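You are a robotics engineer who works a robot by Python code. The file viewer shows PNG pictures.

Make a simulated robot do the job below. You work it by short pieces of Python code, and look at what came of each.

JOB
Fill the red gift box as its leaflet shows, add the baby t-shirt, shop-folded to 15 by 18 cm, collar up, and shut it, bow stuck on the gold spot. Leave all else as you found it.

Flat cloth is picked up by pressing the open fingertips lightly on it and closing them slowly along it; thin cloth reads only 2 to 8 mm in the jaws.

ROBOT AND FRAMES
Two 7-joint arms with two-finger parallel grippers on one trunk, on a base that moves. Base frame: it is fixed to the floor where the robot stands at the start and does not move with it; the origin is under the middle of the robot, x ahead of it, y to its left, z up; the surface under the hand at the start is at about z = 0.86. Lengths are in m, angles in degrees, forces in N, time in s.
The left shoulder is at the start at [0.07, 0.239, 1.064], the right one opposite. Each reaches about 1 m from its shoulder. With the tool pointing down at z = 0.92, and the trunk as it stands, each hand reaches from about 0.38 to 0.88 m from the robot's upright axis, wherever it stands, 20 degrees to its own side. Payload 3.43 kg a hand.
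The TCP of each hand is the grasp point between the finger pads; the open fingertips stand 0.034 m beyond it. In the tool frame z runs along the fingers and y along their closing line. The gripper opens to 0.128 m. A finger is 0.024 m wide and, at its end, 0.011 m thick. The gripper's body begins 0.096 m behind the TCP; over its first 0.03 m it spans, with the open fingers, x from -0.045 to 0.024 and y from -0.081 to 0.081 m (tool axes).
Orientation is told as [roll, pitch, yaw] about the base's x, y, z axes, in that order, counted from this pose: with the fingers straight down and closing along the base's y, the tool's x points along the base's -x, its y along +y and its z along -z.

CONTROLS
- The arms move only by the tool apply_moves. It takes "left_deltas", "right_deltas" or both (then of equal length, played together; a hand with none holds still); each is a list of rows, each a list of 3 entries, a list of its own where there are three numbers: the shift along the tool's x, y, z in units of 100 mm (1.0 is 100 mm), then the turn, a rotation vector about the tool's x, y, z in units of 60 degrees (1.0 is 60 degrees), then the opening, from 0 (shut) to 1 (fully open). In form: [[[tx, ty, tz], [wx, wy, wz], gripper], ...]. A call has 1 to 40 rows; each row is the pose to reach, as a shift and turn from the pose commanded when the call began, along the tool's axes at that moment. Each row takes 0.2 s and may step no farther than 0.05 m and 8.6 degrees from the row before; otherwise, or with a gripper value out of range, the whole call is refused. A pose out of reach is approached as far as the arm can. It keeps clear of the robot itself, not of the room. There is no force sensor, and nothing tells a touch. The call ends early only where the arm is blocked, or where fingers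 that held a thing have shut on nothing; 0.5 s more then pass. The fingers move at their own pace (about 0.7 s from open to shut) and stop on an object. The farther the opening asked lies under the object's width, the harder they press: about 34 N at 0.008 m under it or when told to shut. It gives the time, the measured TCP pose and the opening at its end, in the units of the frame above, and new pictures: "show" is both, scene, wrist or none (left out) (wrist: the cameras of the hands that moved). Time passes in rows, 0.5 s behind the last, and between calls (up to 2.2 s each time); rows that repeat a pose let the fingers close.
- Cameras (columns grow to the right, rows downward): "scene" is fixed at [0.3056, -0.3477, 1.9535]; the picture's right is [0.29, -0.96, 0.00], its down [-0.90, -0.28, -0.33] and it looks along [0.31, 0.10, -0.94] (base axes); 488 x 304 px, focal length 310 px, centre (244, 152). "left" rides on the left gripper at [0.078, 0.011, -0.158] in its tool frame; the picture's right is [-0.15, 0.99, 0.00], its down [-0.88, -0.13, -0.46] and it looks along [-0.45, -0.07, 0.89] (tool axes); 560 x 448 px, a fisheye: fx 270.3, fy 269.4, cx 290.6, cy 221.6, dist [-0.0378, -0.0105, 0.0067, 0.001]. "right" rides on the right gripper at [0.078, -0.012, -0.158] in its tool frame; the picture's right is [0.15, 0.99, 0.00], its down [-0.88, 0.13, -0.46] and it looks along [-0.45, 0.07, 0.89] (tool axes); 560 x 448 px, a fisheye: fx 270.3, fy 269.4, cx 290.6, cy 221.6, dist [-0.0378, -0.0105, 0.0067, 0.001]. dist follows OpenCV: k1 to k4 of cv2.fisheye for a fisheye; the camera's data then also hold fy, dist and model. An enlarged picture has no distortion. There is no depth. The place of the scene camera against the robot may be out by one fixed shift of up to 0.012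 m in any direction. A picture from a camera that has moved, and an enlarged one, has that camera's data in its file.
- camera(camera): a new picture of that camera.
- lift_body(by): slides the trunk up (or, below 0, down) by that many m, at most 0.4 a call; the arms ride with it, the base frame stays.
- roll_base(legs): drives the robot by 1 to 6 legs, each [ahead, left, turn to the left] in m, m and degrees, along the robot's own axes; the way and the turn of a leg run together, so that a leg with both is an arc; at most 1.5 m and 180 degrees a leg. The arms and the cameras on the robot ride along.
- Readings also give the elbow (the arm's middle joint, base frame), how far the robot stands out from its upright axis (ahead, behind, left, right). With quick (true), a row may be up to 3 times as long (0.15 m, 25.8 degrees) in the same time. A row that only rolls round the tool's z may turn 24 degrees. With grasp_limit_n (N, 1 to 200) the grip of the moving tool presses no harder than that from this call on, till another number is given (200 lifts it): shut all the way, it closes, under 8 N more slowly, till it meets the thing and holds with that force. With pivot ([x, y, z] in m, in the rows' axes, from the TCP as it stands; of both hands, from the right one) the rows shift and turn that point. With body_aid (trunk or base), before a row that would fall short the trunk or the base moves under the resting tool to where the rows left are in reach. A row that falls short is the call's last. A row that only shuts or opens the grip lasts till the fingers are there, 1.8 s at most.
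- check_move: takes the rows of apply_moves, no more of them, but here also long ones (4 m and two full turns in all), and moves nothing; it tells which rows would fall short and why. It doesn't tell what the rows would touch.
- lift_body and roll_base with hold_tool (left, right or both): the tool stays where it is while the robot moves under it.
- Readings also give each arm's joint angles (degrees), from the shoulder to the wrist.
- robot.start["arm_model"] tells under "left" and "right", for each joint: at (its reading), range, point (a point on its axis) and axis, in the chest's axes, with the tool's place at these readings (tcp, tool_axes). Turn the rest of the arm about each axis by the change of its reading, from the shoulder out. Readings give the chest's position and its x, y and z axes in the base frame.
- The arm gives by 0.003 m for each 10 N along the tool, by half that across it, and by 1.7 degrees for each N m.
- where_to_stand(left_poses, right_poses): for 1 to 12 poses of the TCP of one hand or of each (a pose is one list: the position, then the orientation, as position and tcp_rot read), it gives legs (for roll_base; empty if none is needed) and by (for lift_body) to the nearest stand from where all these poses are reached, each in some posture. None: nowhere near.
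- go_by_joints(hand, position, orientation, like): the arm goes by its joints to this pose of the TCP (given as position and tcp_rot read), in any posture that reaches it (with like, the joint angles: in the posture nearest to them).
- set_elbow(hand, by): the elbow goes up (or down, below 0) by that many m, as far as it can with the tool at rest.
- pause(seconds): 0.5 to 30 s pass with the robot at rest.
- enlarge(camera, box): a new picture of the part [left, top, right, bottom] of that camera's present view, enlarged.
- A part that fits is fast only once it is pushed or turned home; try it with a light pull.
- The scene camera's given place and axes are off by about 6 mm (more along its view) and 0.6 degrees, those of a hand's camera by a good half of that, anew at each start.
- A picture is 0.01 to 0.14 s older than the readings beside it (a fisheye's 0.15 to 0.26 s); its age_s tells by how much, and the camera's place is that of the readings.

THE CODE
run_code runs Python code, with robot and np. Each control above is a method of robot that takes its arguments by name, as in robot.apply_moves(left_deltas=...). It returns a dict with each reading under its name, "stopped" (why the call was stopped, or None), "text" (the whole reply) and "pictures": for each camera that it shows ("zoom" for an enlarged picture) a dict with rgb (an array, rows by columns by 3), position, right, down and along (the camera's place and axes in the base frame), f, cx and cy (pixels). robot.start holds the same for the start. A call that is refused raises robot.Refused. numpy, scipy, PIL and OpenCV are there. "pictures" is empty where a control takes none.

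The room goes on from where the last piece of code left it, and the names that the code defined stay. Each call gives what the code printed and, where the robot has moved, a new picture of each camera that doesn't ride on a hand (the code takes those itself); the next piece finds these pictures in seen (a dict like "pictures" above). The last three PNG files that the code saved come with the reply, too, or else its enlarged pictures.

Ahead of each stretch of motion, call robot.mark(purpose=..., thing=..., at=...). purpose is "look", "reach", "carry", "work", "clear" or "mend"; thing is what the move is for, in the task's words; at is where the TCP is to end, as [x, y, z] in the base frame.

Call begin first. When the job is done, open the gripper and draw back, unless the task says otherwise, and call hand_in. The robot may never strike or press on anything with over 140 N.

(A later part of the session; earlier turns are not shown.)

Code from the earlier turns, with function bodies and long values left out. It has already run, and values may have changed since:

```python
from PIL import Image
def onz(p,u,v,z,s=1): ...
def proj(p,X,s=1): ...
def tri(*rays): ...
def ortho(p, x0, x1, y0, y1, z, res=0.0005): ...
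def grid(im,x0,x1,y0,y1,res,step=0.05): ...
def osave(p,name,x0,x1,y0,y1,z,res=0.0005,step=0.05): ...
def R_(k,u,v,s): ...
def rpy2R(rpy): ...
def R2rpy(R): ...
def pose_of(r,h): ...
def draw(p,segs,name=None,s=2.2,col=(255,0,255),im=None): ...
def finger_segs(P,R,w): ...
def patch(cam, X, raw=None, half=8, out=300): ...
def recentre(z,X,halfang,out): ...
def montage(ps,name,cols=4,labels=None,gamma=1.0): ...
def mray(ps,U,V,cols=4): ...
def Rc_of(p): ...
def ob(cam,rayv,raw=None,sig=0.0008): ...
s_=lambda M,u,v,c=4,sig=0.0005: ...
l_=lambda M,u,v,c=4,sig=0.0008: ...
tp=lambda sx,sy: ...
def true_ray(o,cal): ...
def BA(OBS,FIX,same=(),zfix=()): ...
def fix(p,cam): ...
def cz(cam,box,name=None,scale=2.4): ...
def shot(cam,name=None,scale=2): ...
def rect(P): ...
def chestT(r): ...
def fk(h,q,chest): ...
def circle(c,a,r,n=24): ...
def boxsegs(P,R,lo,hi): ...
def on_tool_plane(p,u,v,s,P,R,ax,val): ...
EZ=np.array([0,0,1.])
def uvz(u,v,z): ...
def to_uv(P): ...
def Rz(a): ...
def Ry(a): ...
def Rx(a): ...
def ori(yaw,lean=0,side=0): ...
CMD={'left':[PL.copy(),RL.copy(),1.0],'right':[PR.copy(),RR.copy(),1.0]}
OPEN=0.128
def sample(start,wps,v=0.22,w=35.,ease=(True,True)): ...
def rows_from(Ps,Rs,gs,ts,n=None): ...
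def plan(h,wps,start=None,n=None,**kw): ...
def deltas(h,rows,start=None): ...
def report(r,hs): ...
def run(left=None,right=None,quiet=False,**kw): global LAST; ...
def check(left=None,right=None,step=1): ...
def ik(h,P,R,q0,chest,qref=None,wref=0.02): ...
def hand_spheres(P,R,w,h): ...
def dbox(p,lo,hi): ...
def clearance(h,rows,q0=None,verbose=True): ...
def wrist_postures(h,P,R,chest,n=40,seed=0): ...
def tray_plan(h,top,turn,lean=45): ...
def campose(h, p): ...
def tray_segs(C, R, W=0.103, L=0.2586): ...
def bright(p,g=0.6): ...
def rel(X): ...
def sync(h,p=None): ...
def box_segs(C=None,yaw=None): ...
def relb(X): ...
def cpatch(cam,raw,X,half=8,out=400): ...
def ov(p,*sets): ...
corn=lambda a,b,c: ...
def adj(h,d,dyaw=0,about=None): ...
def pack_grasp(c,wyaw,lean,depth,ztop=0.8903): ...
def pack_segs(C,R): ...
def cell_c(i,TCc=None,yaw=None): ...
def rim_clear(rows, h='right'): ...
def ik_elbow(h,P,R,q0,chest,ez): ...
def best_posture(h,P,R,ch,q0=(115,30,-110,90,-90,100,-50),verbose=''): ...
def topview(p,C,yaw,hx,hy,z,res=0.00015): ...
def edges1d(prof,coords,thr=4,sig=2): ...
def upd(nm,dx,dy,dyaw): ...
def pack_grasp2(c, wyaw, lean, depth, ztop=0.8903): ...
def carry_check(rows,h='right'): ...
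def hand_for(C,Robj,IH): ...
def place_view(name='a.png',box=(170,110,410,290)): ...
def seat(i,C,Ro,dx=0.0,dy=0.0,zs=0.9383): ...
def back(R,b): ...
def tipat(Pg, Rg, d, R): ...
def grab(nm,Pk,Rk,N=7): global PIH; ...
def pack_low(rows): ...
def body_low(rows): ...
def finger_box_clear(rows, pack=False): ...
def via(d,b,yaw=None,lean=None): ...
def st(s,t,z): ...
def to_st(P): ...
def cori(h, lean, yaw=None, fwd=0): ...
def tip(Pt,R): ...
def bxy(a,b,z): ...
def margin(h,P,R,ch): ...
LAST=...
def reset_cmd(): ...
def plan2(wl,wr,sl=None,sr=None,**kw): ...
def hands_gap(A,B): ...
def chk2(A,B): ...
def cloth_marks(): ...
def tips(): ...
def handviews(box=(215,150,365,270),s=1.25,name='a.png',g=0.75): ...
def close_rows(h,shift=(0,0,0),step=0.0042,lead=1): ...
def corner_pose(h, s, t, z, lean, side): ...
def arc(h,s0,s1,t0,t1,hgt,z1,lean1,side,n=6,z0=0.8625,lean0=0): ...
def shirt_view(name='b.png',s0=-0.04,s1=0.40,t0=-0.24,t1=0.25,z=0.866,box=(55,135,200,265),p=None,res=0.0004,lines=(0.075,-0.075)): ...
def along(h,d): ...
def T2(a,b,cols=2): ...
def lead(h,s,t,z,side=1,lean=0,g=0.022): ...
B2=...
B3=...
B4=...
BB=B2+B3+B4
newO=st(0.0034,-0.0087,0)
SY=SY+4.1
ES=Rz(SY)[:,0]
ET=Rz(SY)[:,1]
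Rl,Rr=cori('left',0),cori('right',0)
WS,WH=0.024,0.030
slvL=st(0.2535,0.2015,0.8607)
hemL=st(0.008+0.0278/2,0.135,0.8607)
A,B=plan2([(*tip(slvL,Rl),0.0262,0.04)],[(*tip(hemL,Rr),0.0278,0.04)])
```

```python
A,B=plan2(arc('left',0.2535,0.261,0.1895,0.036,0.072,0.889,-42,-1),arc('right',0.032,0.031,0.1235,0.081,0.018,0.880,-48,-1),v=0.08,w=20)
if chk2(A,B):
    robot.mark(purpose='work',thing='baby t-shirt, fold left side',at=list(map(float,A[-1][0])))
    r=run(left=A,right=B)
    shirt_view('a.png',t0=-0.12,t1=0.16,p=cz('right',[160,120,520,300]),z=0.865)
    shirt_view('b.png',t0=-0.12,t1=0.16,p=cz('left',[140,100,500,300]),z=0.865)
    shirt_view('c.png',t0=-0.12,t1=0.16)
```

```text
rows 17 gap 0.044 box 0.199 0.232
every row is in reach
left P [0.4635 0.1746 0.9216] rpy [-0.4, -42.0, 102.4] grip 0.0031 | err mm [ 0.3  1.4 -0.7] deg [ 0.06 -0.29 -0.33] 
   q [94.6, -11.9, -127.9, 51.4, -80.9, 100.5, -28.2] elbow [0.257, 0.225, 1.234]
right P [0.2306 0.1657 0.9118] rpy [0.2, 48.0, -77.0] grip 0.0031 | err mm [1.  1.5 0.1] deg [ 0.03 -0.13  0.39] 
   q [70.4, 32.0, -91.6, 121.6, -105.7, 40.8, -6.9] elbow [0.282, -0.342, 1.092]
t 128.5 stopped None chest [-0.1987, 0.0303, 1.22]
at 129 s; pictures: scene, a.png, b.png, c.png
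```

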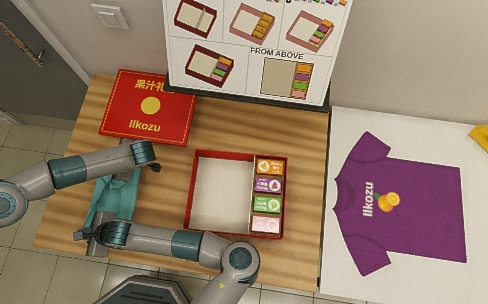

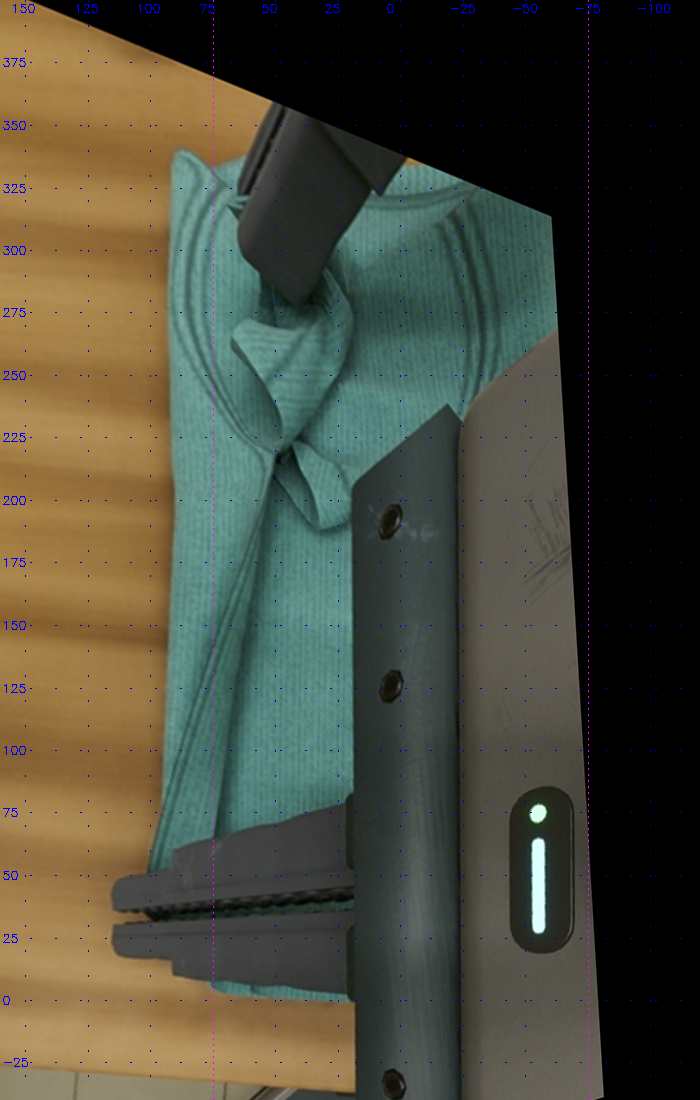

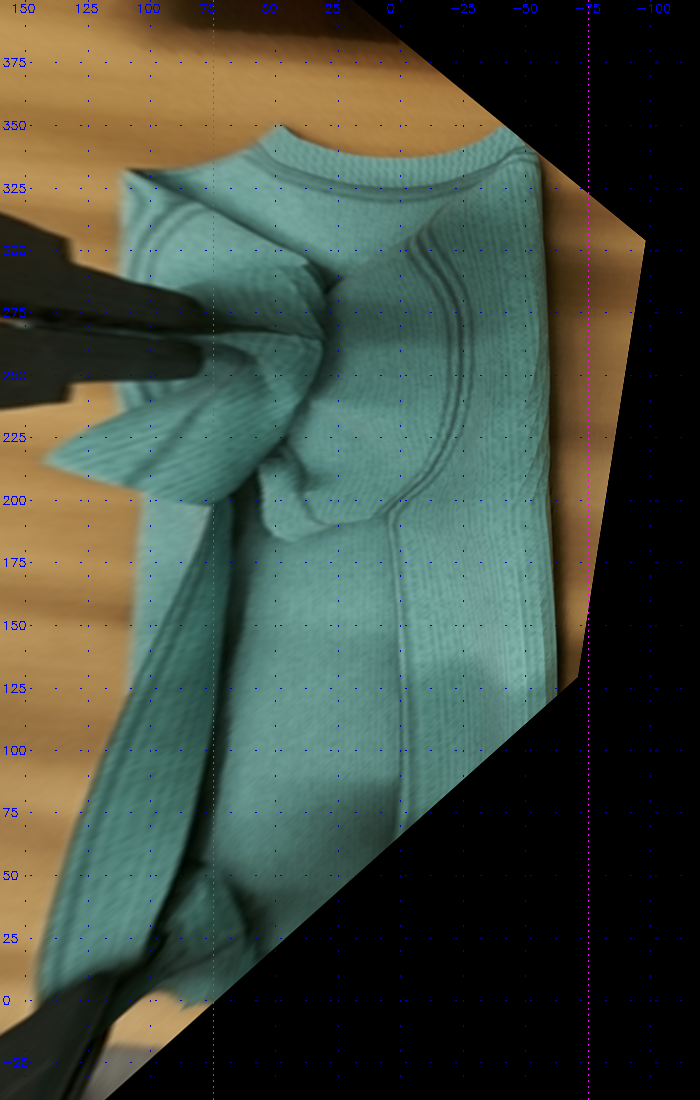

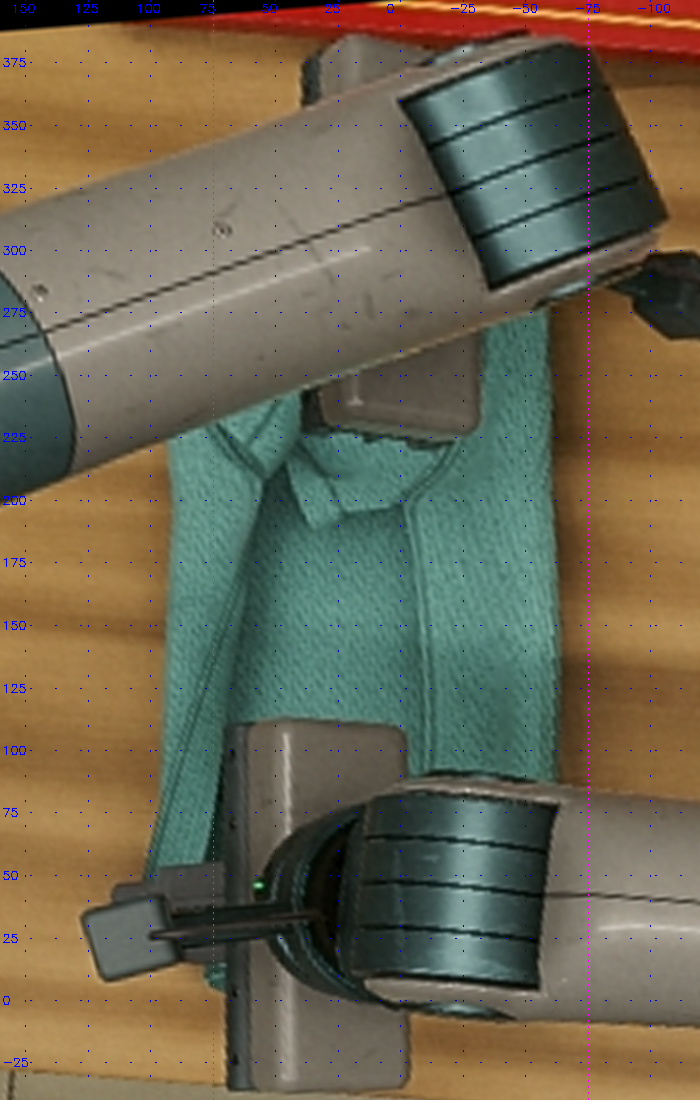

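```python
oa=[(CMD['left'][0]-ET*d,CMD['left'][1],w/OPEN) for w,d in ((0.012,0.002),(0.024,0.004))]; ob_=[(CMD['right'][0]-ET*d,CMD['right'][1],w/OPEN) for w,d in ((0.012,0.002),(0.024,0.004))]
wl=[(oa[-1][0]+EZ*0.04-ET*0.018,cori('left',-34),0.024),lead('left',0.25,0.07,0.945,-1,-12,0.024),lead('left',0.245,0.112,0.925,-1,0,0.024)]
wr=[(ob_[-1][0]+EZ*0.032-ET*0.016,cori('right',-38),0.024),lead('right',0.034,0.09,0.925,-1,-14,0.024),lead('right',0.036,0.122,0.908,-1,0,0.024)]
A,B=plan2(wl,wr,sl=oa[-1],sr=ob_[-1],v=0.14,w=32)
if chk2(oa+A,ob_+B):
    robot.mark(purpose='work',thing='baby t-shirt, smooth the left flap',at=list(map(float,A[-1][0])))
    r=run(left=oa+A,right=ob_+B)
    HLs=robot.camera(camera='left')['pictures']['left']; HRs=robot.camera(camera='right')['pictures']['right']; Ss=robot.camera(camera='scene')['pictures']['scene']
    M=[cpatch('left',HLs,st(.25,.05,.885),70,600),cpatch('right',HRs,st(.25,.05,.885),45,600),cpatch('left',HLs,st(.04,.075,.878),45,600),cpatch('right',HRs,st(.04,.075,.878),60,600)]
    montage(M,'a.png',2)
    shirt_view('b.png',t0=-0.12,t1=0.16,p=cz('left',[140,80,520,300]),z=0.865)
```

```text
rows 11 gap 0.025 box 0.193 0.224
every row is in reach
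left P [0.4257 0.2705 0.9588] rpy [-0.1, 0.2, 102.2] grip 0.0242 | err mm [ 0.1  1.3 -0.2] deg [-0.17 -0.14 -0.26] 
   q [102.3, 27.1, -113.3, 90.2, -78.8, 72.4, -26.9] elbow [0.191, 0.5, 1.292]
right P [0.22   0.2364 0.9421] rpy [-0.2, -0.1, -77.2] grip 0.0242 | err mm [0.6 2.5 0.1] deg [-0.14  0.17  0.34] 
   q [93.7, -2.8, -100.0, 102.1, -88.6, 79.3, 9.8] elbow [0.313, -0.083, 1.242]
t 132.1 stopped None chest [-0.1991, 0.0326, 1.2205]
at 132 s; pictures: scene, a.png, b.png
```

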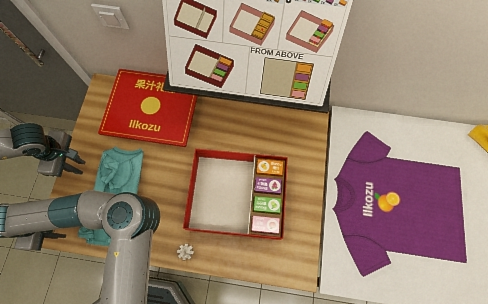

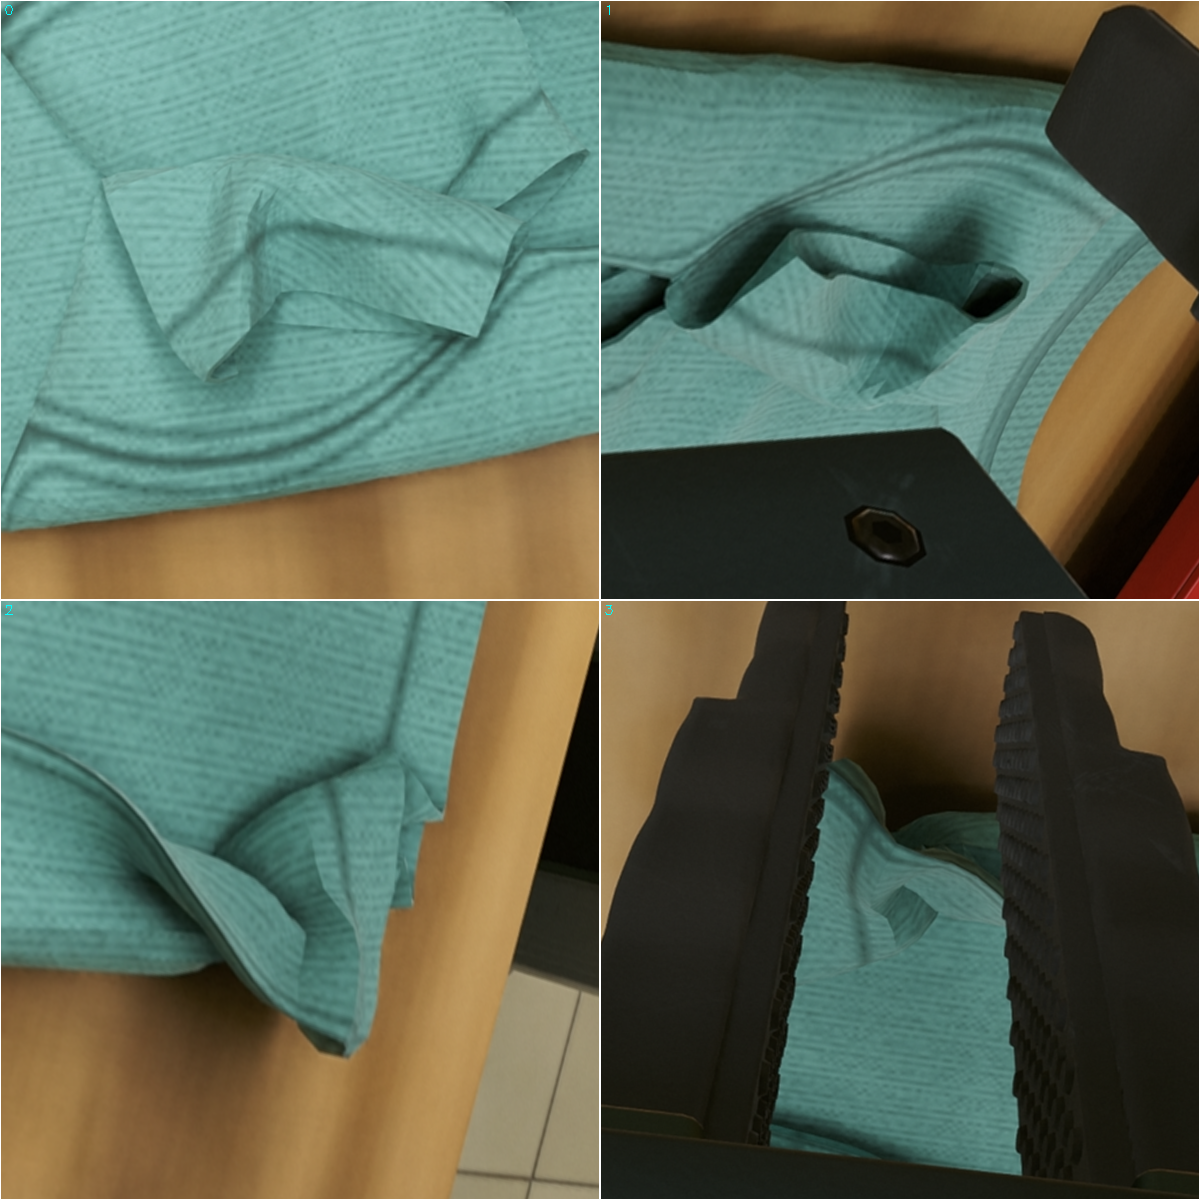

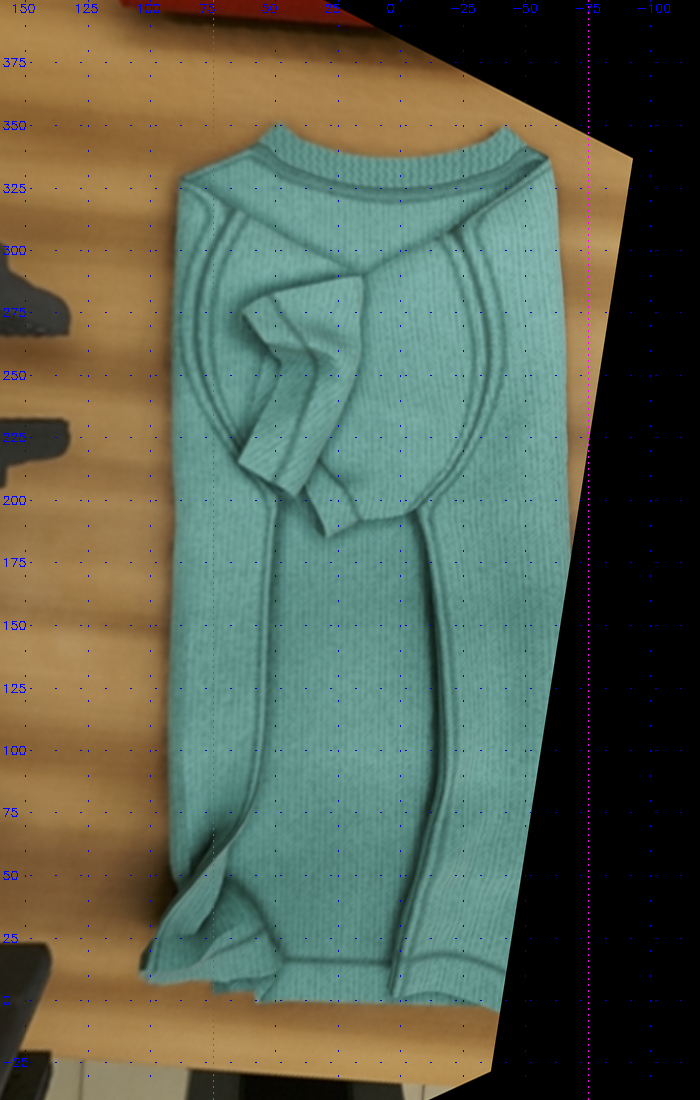

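```python
print('sleeve tip',T2((208,380),(1026,287)))
print('sleeve low corner',T2((476,336),(797,258)))
print('cuff valley',T2((283,292),(910,283)))
print('loop',T2((262,190),(876,385)))
print('hem corner',T2((350,1056),(831,764)))
print('hem ridge',T2((305,935),(905,886)))
M2_=[cpatch('scene',Ss,st(.03,.07,.875),14,600),cpatch('left',HLs,st(.02,.075,.878),28,600)]; montage(M2_,'a.png',2)
```

```text
sleeve tip (array([269.3,  61.6, 896. ]), array([0.4, 0.4]))
sleeve low corner (array([217. ,  63.3, 889.8]), array([0.1, 0.1]))
cuff valley (array([254.4,  49.2, 880.2]), array([1.7, 1.7]))
loop (array([253.9,  27.6, 885.1]), array([0.9, 0.9]))
hem corner (array([ 23.2, 102.1, 879. ]), array([0.8, 0.8]))
hem ridge (array([ 40.4,  80.5, 881.8]), array([0.1, 0.1]))
at 132 s; pictures: a.png
```

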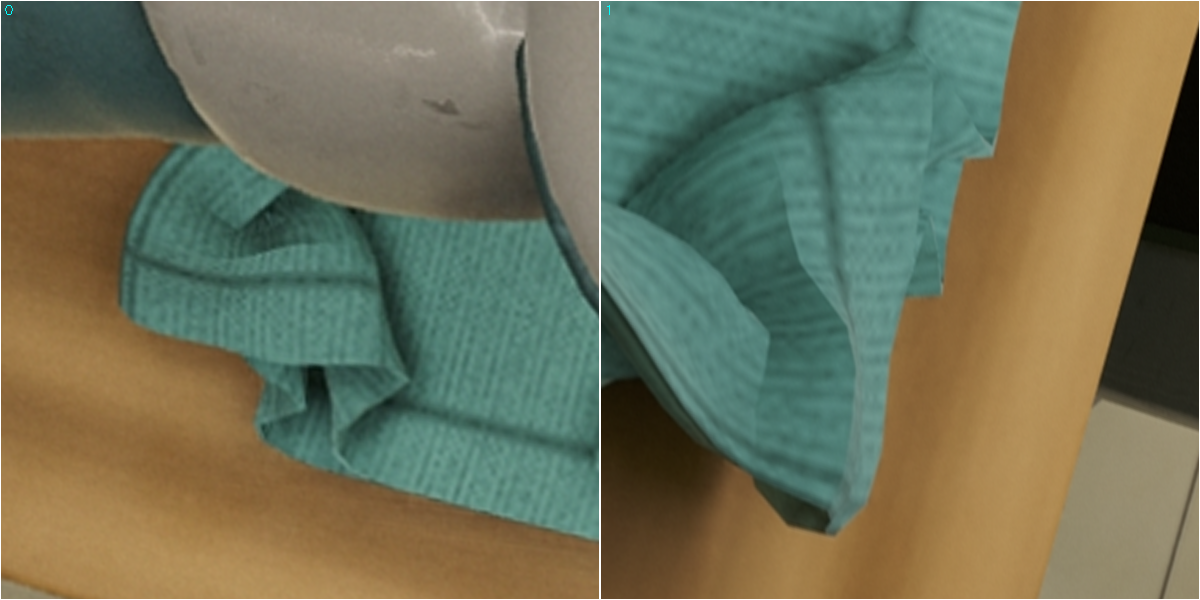

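```python
sync('left');sync('right')
Lw=lambda s,t,z: lead('left',s,t,z,-1,0,0.034); Rw=lambda s,t,z: lead('right',s,t,z,-1,0,0.014)
A1,B1=plan2([Lw(0.243,0.084,0.895),Lw(0.243,0.076,0.884)],[Rw(0.036,0.116,0.882),Rw(0.036,0.111,0.871)],v=0.08)
A2,B2=plan2([Lw(0.243,0.056,0.886),Lw(0.243,0.026,0.895),Lw(0.243,-0.004,0.891),Lw(0.243,-0.028,0.883),Lw(0.235,-0.04,0.905)],
            [Rw(0.036,0.090,0.874),Rw(0.035,0.066,0.884),Rw(0.033,0.042,0.884),Rw(0.031,0.018,0.876),Rw(0.03,0.006,0.90)],sl=A1[-1],sr=B1[-1],v=0.07)
if chk2(A1+A2,B1+B2):
    r=run(left=A1+A2,right=B1+B2)
    HLs=robot.camera(camera='left')['pictures']['left']; HRs=robot.camera(camera='right')['pictures']['right']; Ss=robot.camera(camera='scene')['pictures']['scene']
    M=[cpatch('left',HLs,st(.25,.02,.875),80,600),cpatch('right',HRs,st(.25,.02,.875),55,600),cpatch('left',HLs,st(.04,.045,.872),50,600),cpatch('right',HRs,st(.04,.045,.872),70,600)]
    montage(M,'a.png',2)
    shirt_view('b.png',t0=-0.12,t1=0.16,p=cz('right',[160,80,540,300]),z=0.865)
```

```text
sync left [-0.1  0.7 -0.2] reading-cam [ 0.2  0.5 -0. ]
sync right [0.7 1.7 0.2] reading-cam [-0.   0.8 -0.1]
rows 16 gap 0.024 box 0.218 0.261
every row is in reach
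left P [0.4487 0.118  0.9382] rpy [0.1, -0.2, 102.6] grip 0.0324 | err mm [ 0.1 -0.6 -0.8] deg [0.17 0.14 0.14] 
   q [98.7, 8.9, -111.4, 78.8, -77.3, 72.4, -19.2] elbow [0.246, 0.374, 1.273]
right P [0.2384 0.1185 0.9341] rpy [0.0, -0.1, -77.6] grip 0.0142 | err mm [-0.1 -0.8  0.1] deg [-0.1  -0.02 -0.06] 
   q [94.1, 12.8, -102.3, 117.2, -91.9, 78.2, 10.1] elbow [0.328, -0.199, 1.243]
t 135.8 stopped None chest [-0.1989, 0.0314, 1.219]
at 136 s; pictures: scene, a.png, b.png
```

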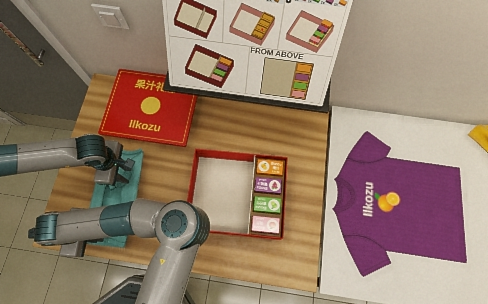

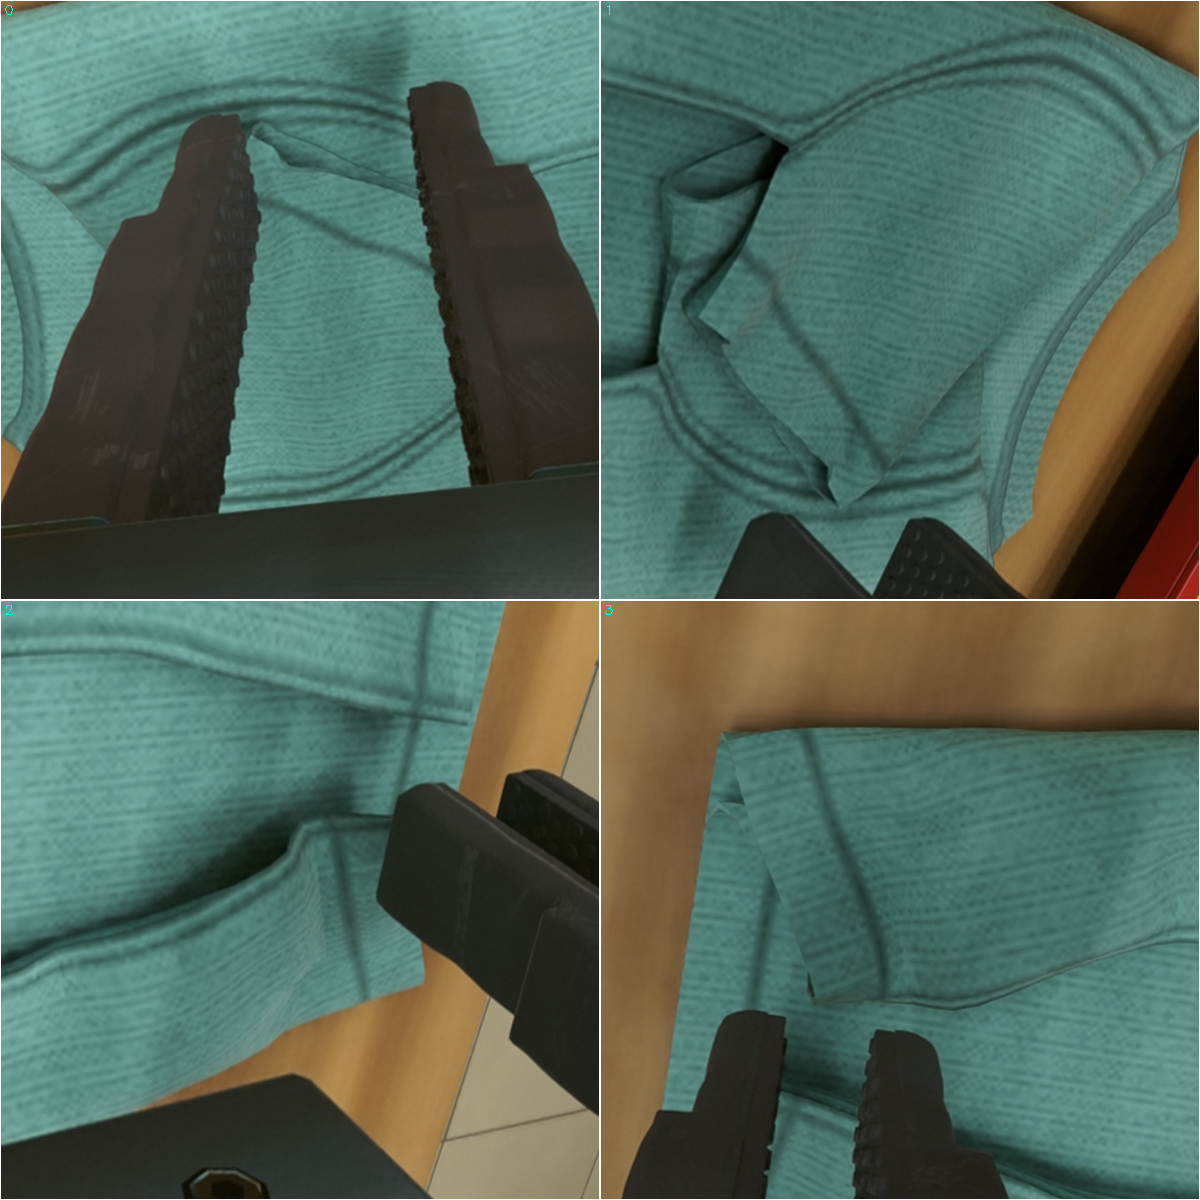

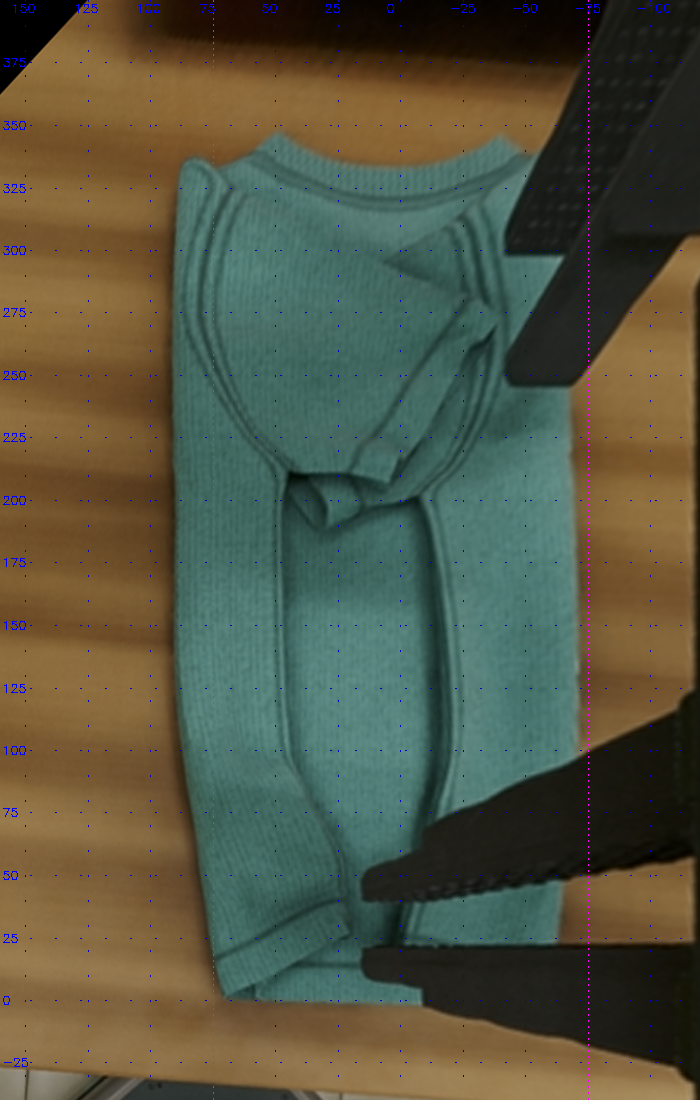

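```python
AL=21; WH=0.034
def outer(h,s,t,z,al=None,fwd=0):
    # pose with the outer (lowest) fingertip corner at (s,t,z); hands lean apart
    al=AL if al is None else al; sg=1 if h=='left' else -1
    R=cori(h,sg*al,fwd=fwd); return st(s,t,z)-R@np.array([-.012,0,.034]),R
TL,TR_=0.061,-0.049
A,B=plan2([(*outer('left',0.20,0.055,0.925),WH),(*outer('left',0.07,0.075,0.915),WH),(*outer('left',0.012+WH/2,TL,0.889),WH,0.1)],
          [(*outer('right',0.03,-0.03,0.905,14),WH),(*outer('right',0.026,-0.047,0.898),WH),(*outer('right',0.009+WH/2,TR_,0.889),WH,0.1)],w=28,v=0.18)
def foot_views(name='a.png',zc=0.866,box=(190,120,390,280)):
    ims=[]
    for h in('left','right'):
        z=cz(h,box); P,R=campose(h,z); w=LAST[h+'_grip_width']; dz=(P+R@np.array([-.012,0,.034]))[2]-zc
        foot=[np.array([P+R@np.array([x,sg*(w/2+y),.034])-EZ*dz for x,y in((.012,0),(.012,.011),(-.012,.011),(-.012,0),(.012,0))]) for sg in(-1,1)]
        ims.append(draw(z,foot,None,1.25,col=(255,255,0)))
    Image.fromarray(np.concatenate(ims,1)).save(name)
if chk2(A,B):
    robot.mark(purpose='reach',thing='baby t-shirt, hem',at=list(map(float,outer('left',0.029,TL,0.8625)[0])))
    r=run(left=A,right=B); foot_views()
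    shirt_view('b.png',t0=-0.12,t1=0.16)
```

```text
rows 11 gap 0.02 box 0.232 0.159
every row is in reach
left P [0.2284 0.1618 0.9252] rpy [0.1, 20.8, 102.7] grip 0.0324 | err mm [ 0.3 -0.3  0.2] deg [0.17 0.13 0.2 ] 
   q [96.0, 37.2, -111.3, 131.3, -102.2, 53.1, 10.5] elbow [0.152, 0.562, 1.247]
right P [0.2485 0.0517 0.9255] rpy [0.2, 21.0, -77.7] grip 0.0331 | err mm [-0.8 -0.4  0.5] deg [ 0.04 -0.18 -0.23] 
   q [86.9, 35.6, -99.5, 127.6, -98.9, 61.6, -1.3] elbow [0.293, -0.365, 1.196]
t 139.1 stopped None chest [-0.1997, 0.0314, 1.2212]
at 139 s; pictures: scene, a.png, b.png
```

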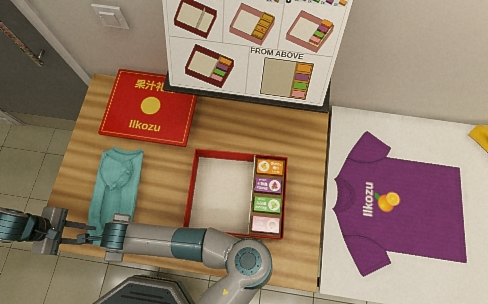

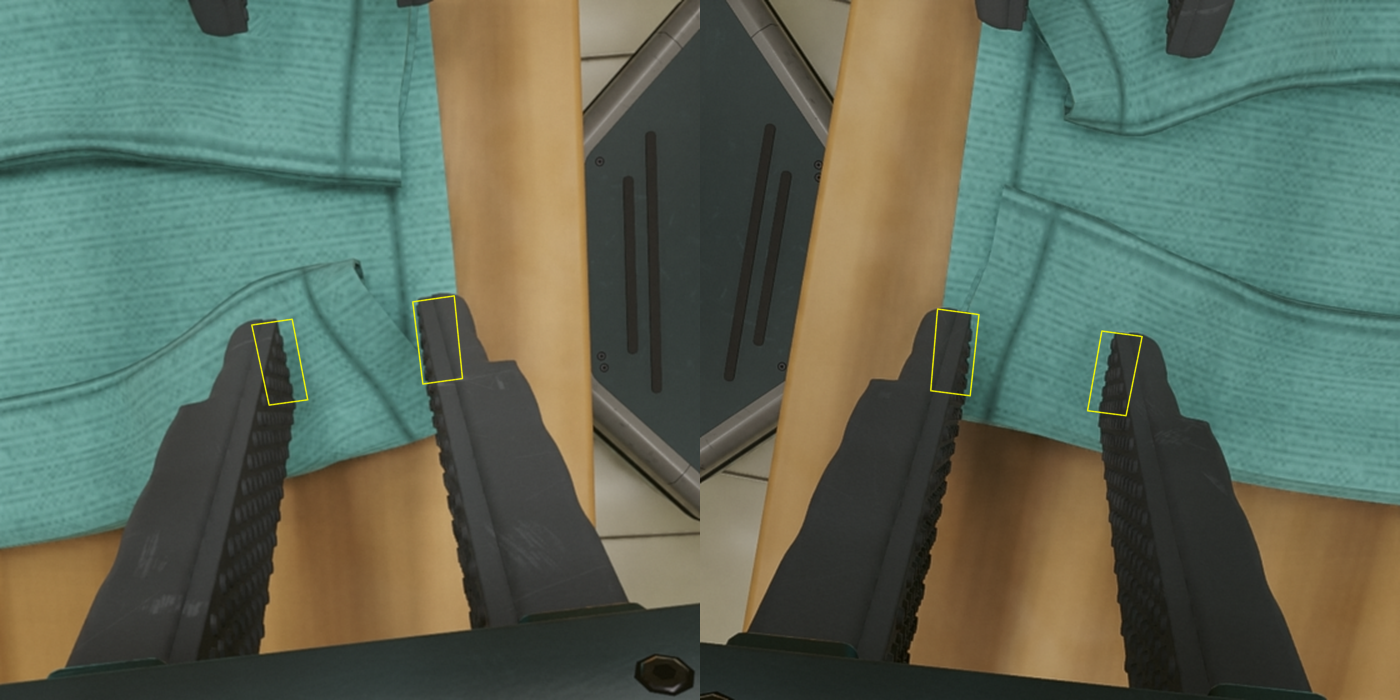

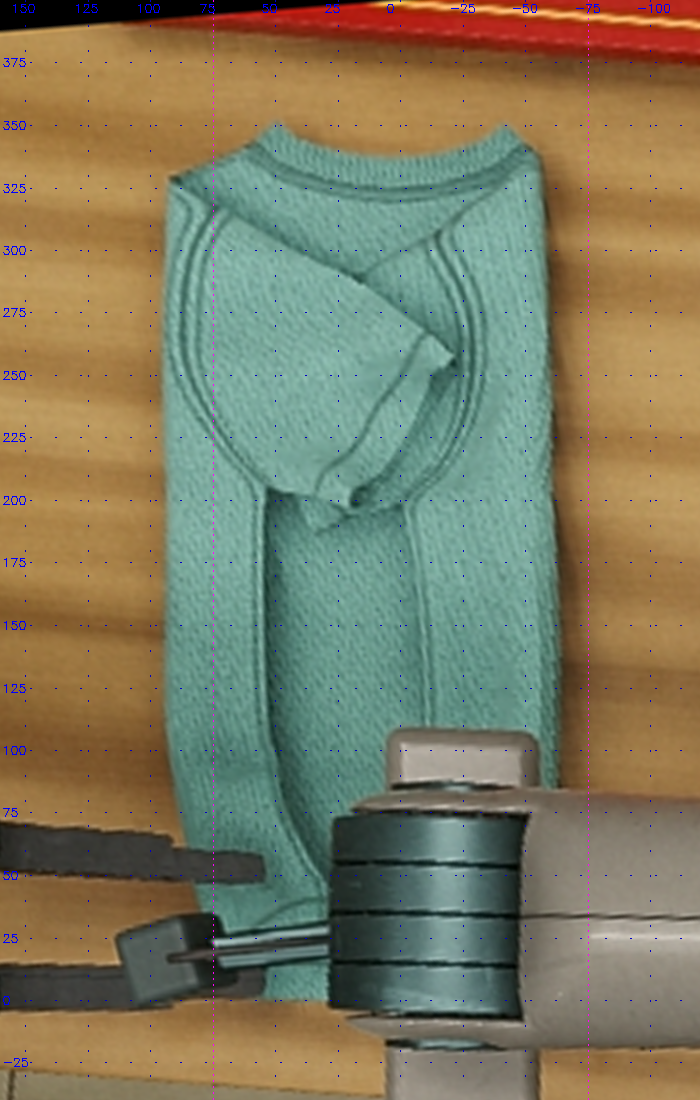

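```python
import inspect
foot_views('a.png')
p=shirt_view('b.png',s0=-0.06,s1=0.42,t0=-0.16,t1=0.19)
shot('scene','c.png',2.4)
print(LAST['text'])
```

```text
t: 139.1
left_position: [0.2284, 0.1618, 0.9252]
left_tcp_rot: [0.1, 20.8, 102.7]
left_grip_width: 0.0324
left_joint angles: [96.0, 37.2, -111.3, 131.3, -102.2, 53.1, 10.5]
left_elbow: [0.152, 0.562, 1.247]
right_position: [0.2485, 0.0517, 0.9255]
right_tcp_rot: [0.2, 21.0, -77.7]
right_grip_width: 0.0331
right_joint angles: [86.9, 35.6, -99.5, 127.6, -98.9, 61.6, -1.3]
right_elbow: [0.293, -0.365, 1.196]
left joints allow a turn about the tool's z of: [200.0, -160.0]
right joints allow a turn about the tool's z of: [170.0, -170.0]
trunk travel left (down, up): [-0.701, 0.239]
robot x, y, heading: [-0.2061, 0.03, 8.1]
stands out: [0.53, 0.3, 0.55, 0.54]
chest position: [-0.1997, 0.0314, 1.2212]
chest axes: [[0.9897, 0.143, -0.004], [-0.143, 0.9897, 0.0], [0.004, 0.0006, 1.0]]
at 139 s; pictures: a.png, b.png, c.png
```

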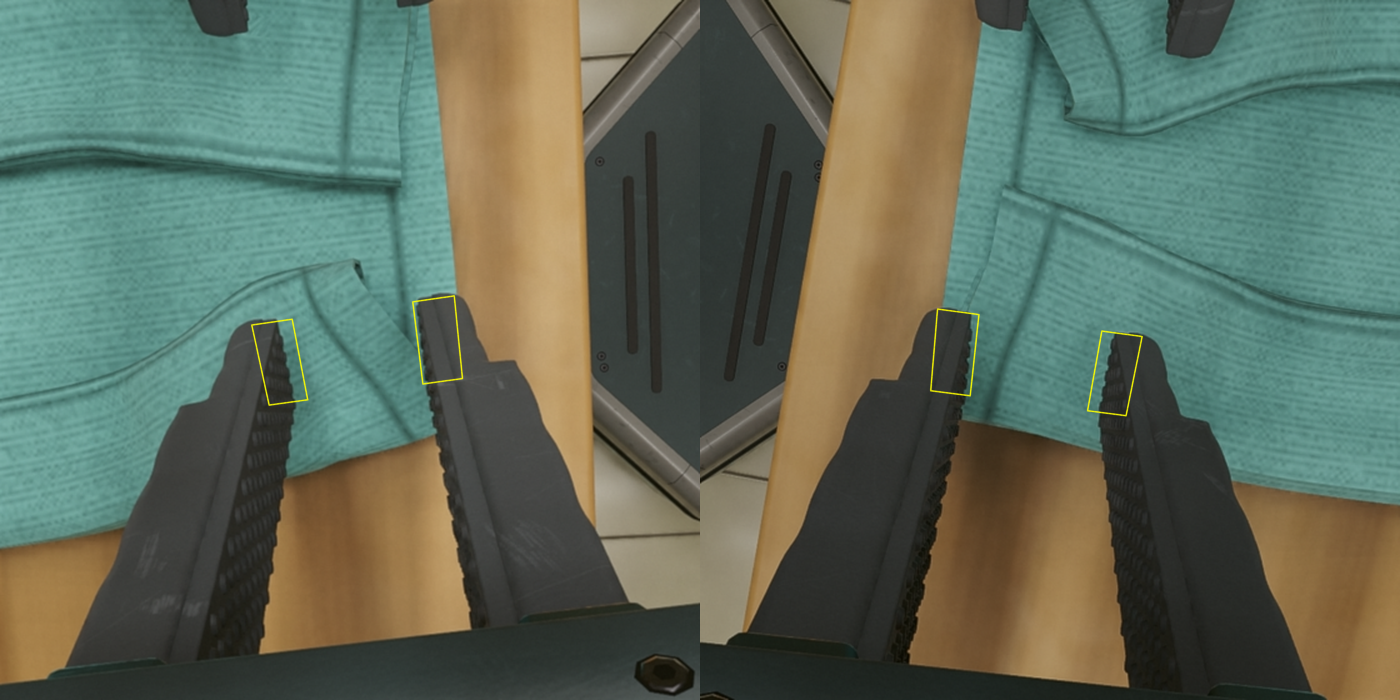

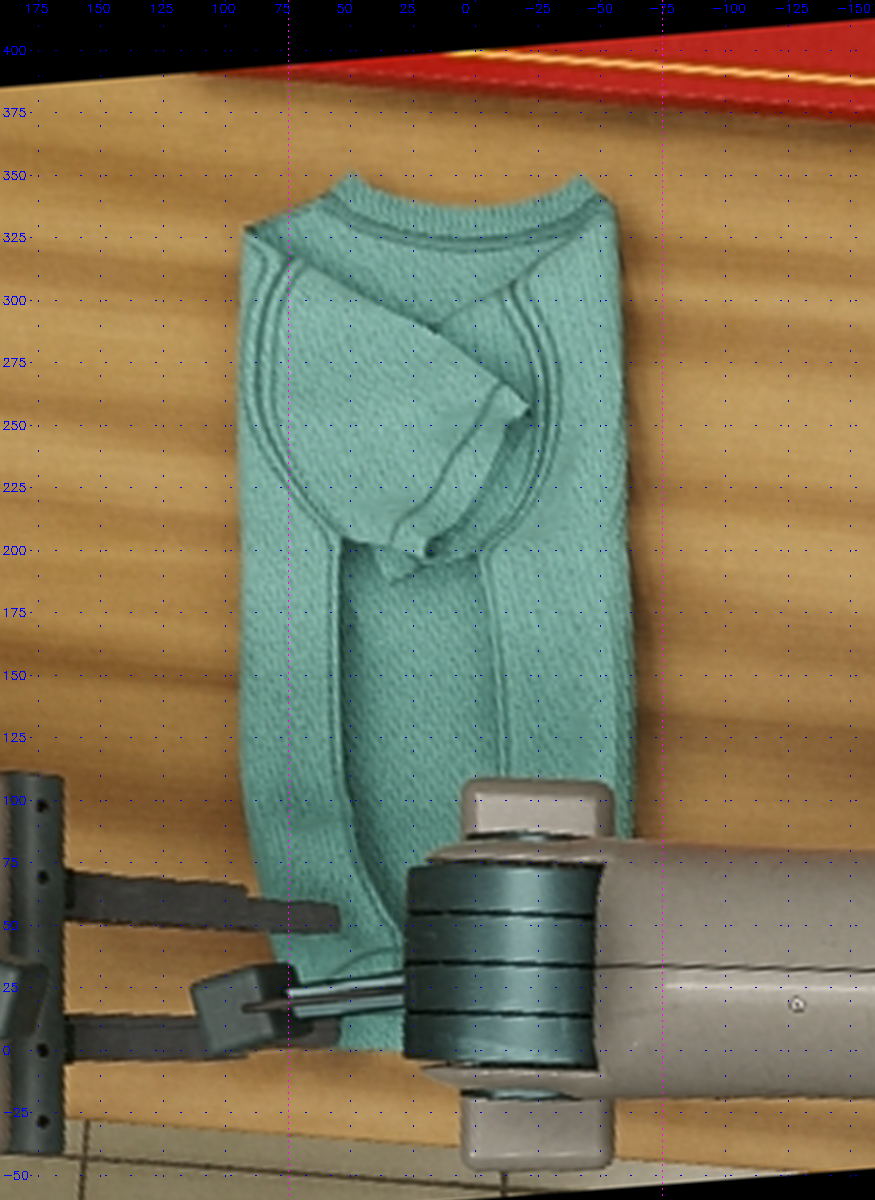

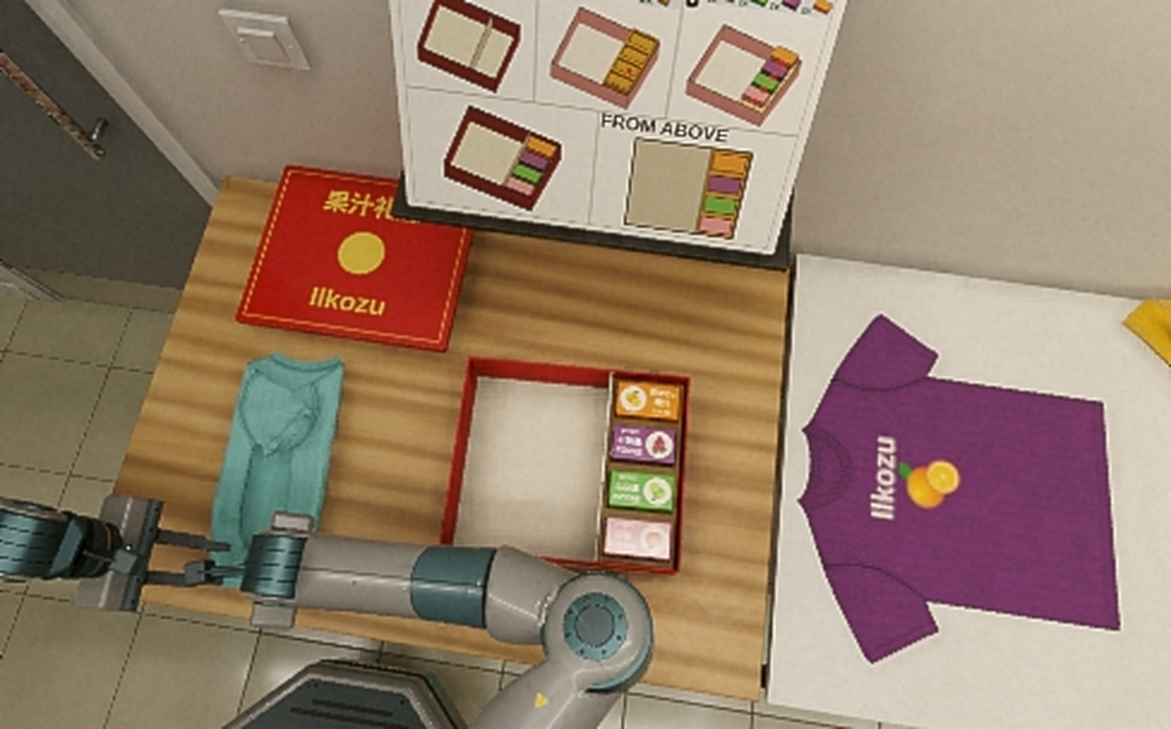

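```python
sync('left'); sync('right')
gL=CMD['left'][2]*OPEN; gR=CMD['right'][2]*OPEN
SL,SR=0.032,0.029
wl=[(*outer('left',SL,TL,0.872),gL,0.08),(*outer('left',SL,TL,0.8615),gL,0.035)]
wr=[(*outer('right',SR,TR_,0.872),gR,0.08),(*outer('right',SR,TR_,0.8615),gR,0.035)]
A,B=plan2(wl,wr)
print(chk2(A,B))
robot.mark(purpose='reach',thing='hem of the baby t-shirt',at=[float(x) for x in wl[-1][0]])
r=run(left=A,right=B)
for h in('left','right'):
    P,R=campose(h,shot(h)); print(h,to_st(P+R@np.array([-.012,0,.034])))
handviews()
```

```text
sync left [ 0.3 -1.   0.2] reading-cam [-0.   0.7 -0.1]
sync right [-0.7 -1.2  0.3] reading-cam [-0.1  0.8  0.2]
rows 4 gap 0.033 box 0.293 0.151
every row is in reach
True
left P [0.2312 0.1633 0.8998] rpy [0.0, 20.9, 102.6] grip 0.0324 | err mm [0.2 0.6 2.3] deg [0.1  0.02 0.14] 
   q [92.9, 37.1, -112.2, 129.7, -105.6, 52.2, 10.1] elbow [0.153, 0.561, 1.228]
right P [0.252  0.0538 0.8999] rpy [0.3, 21.1, -77.6] grip 0.0331 | err mm [-0.2  1.1  2.4] deg [ 0.16 -0.25 -0.17] 
   q [84.1, 35.2, -100.6, 125.8, -101.8, 60.5, -2.4] elbow [0.293, -0.362, 1.178]
t 140.3 stopped None chest [-0.2007, 0.0314, 1.2215]
left [0.0321 0.0609 0.8639]
right [ 0.0291 -0.0485  0.8637]
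at 141 s; pictures: scene, a.png
```

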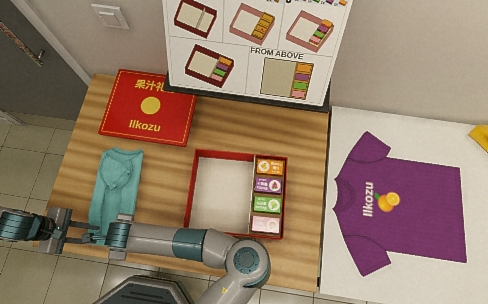

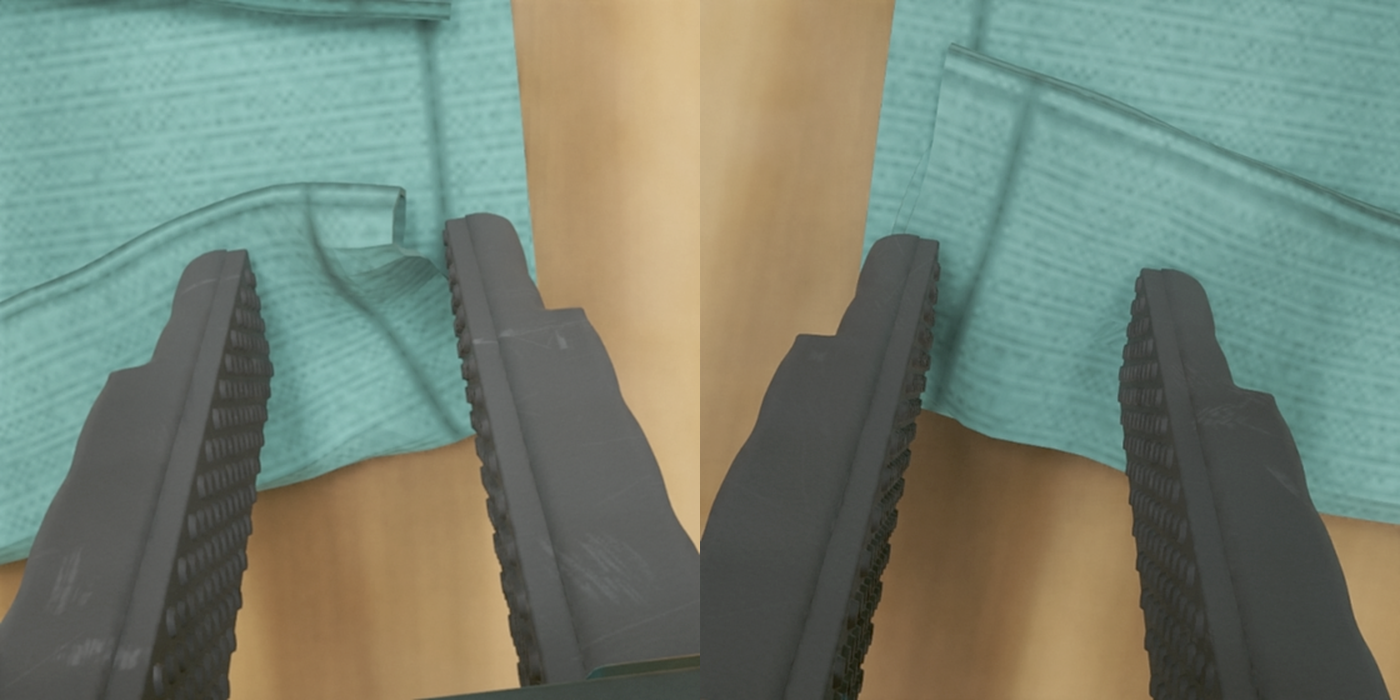

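```python
A=close_rows('left',ES*0.012+EZ*0.0006); B=close_rows('right',ES*0.012+EZ*0.0006)
A+= [A[-1]]*2; B+=[B[-1]]*2
n=max(len(A),len(B)); A+=[A[-1]]*(n-len(A)); B+=[B[-1]]*(n-len(B))
robot.mark(purpose='work',thing='pinch the hem of the baby t-shirt',at=[float(x) for x in A[-1][0]])
r=run(left=A,right=B,grasp_limit_n=25)
handviews()
p=shirt_view('b.png',s0=-0.06,s1=0.42,t0=-0.16,t1=0.19)
```

```text
left P [0.2423 0.1657 0.8998] rpy [0.0, 21.1, 102.3] grip 0.0036 | err mm [-0.4  0.4  1.7] deg [-0.1  -0.02 -0.16] 
   q [92.9, 37.3, -112.0, 127.7, -103.7, 51.7, 7.1] elbow [0.153, 0.562, 1.2281]
right P [0.2628 0.0557 0.9002] rpy [0.1, 21.0, -77.3] grip 0.0048 | err mm [-1.1  0.4  2.1] deg [ 0.02 -0.09  0.2 ] 
   q [84.2, 34.9, -100.2, 123.6, -100.0, 60.5, -5.0] elbow [0.294, -0.361, 1.179]
t 143.4 stopped None chest [-0.201, 0.0312, 1.2213]
at 143 s; pictures: scene, a.png, b.png
```

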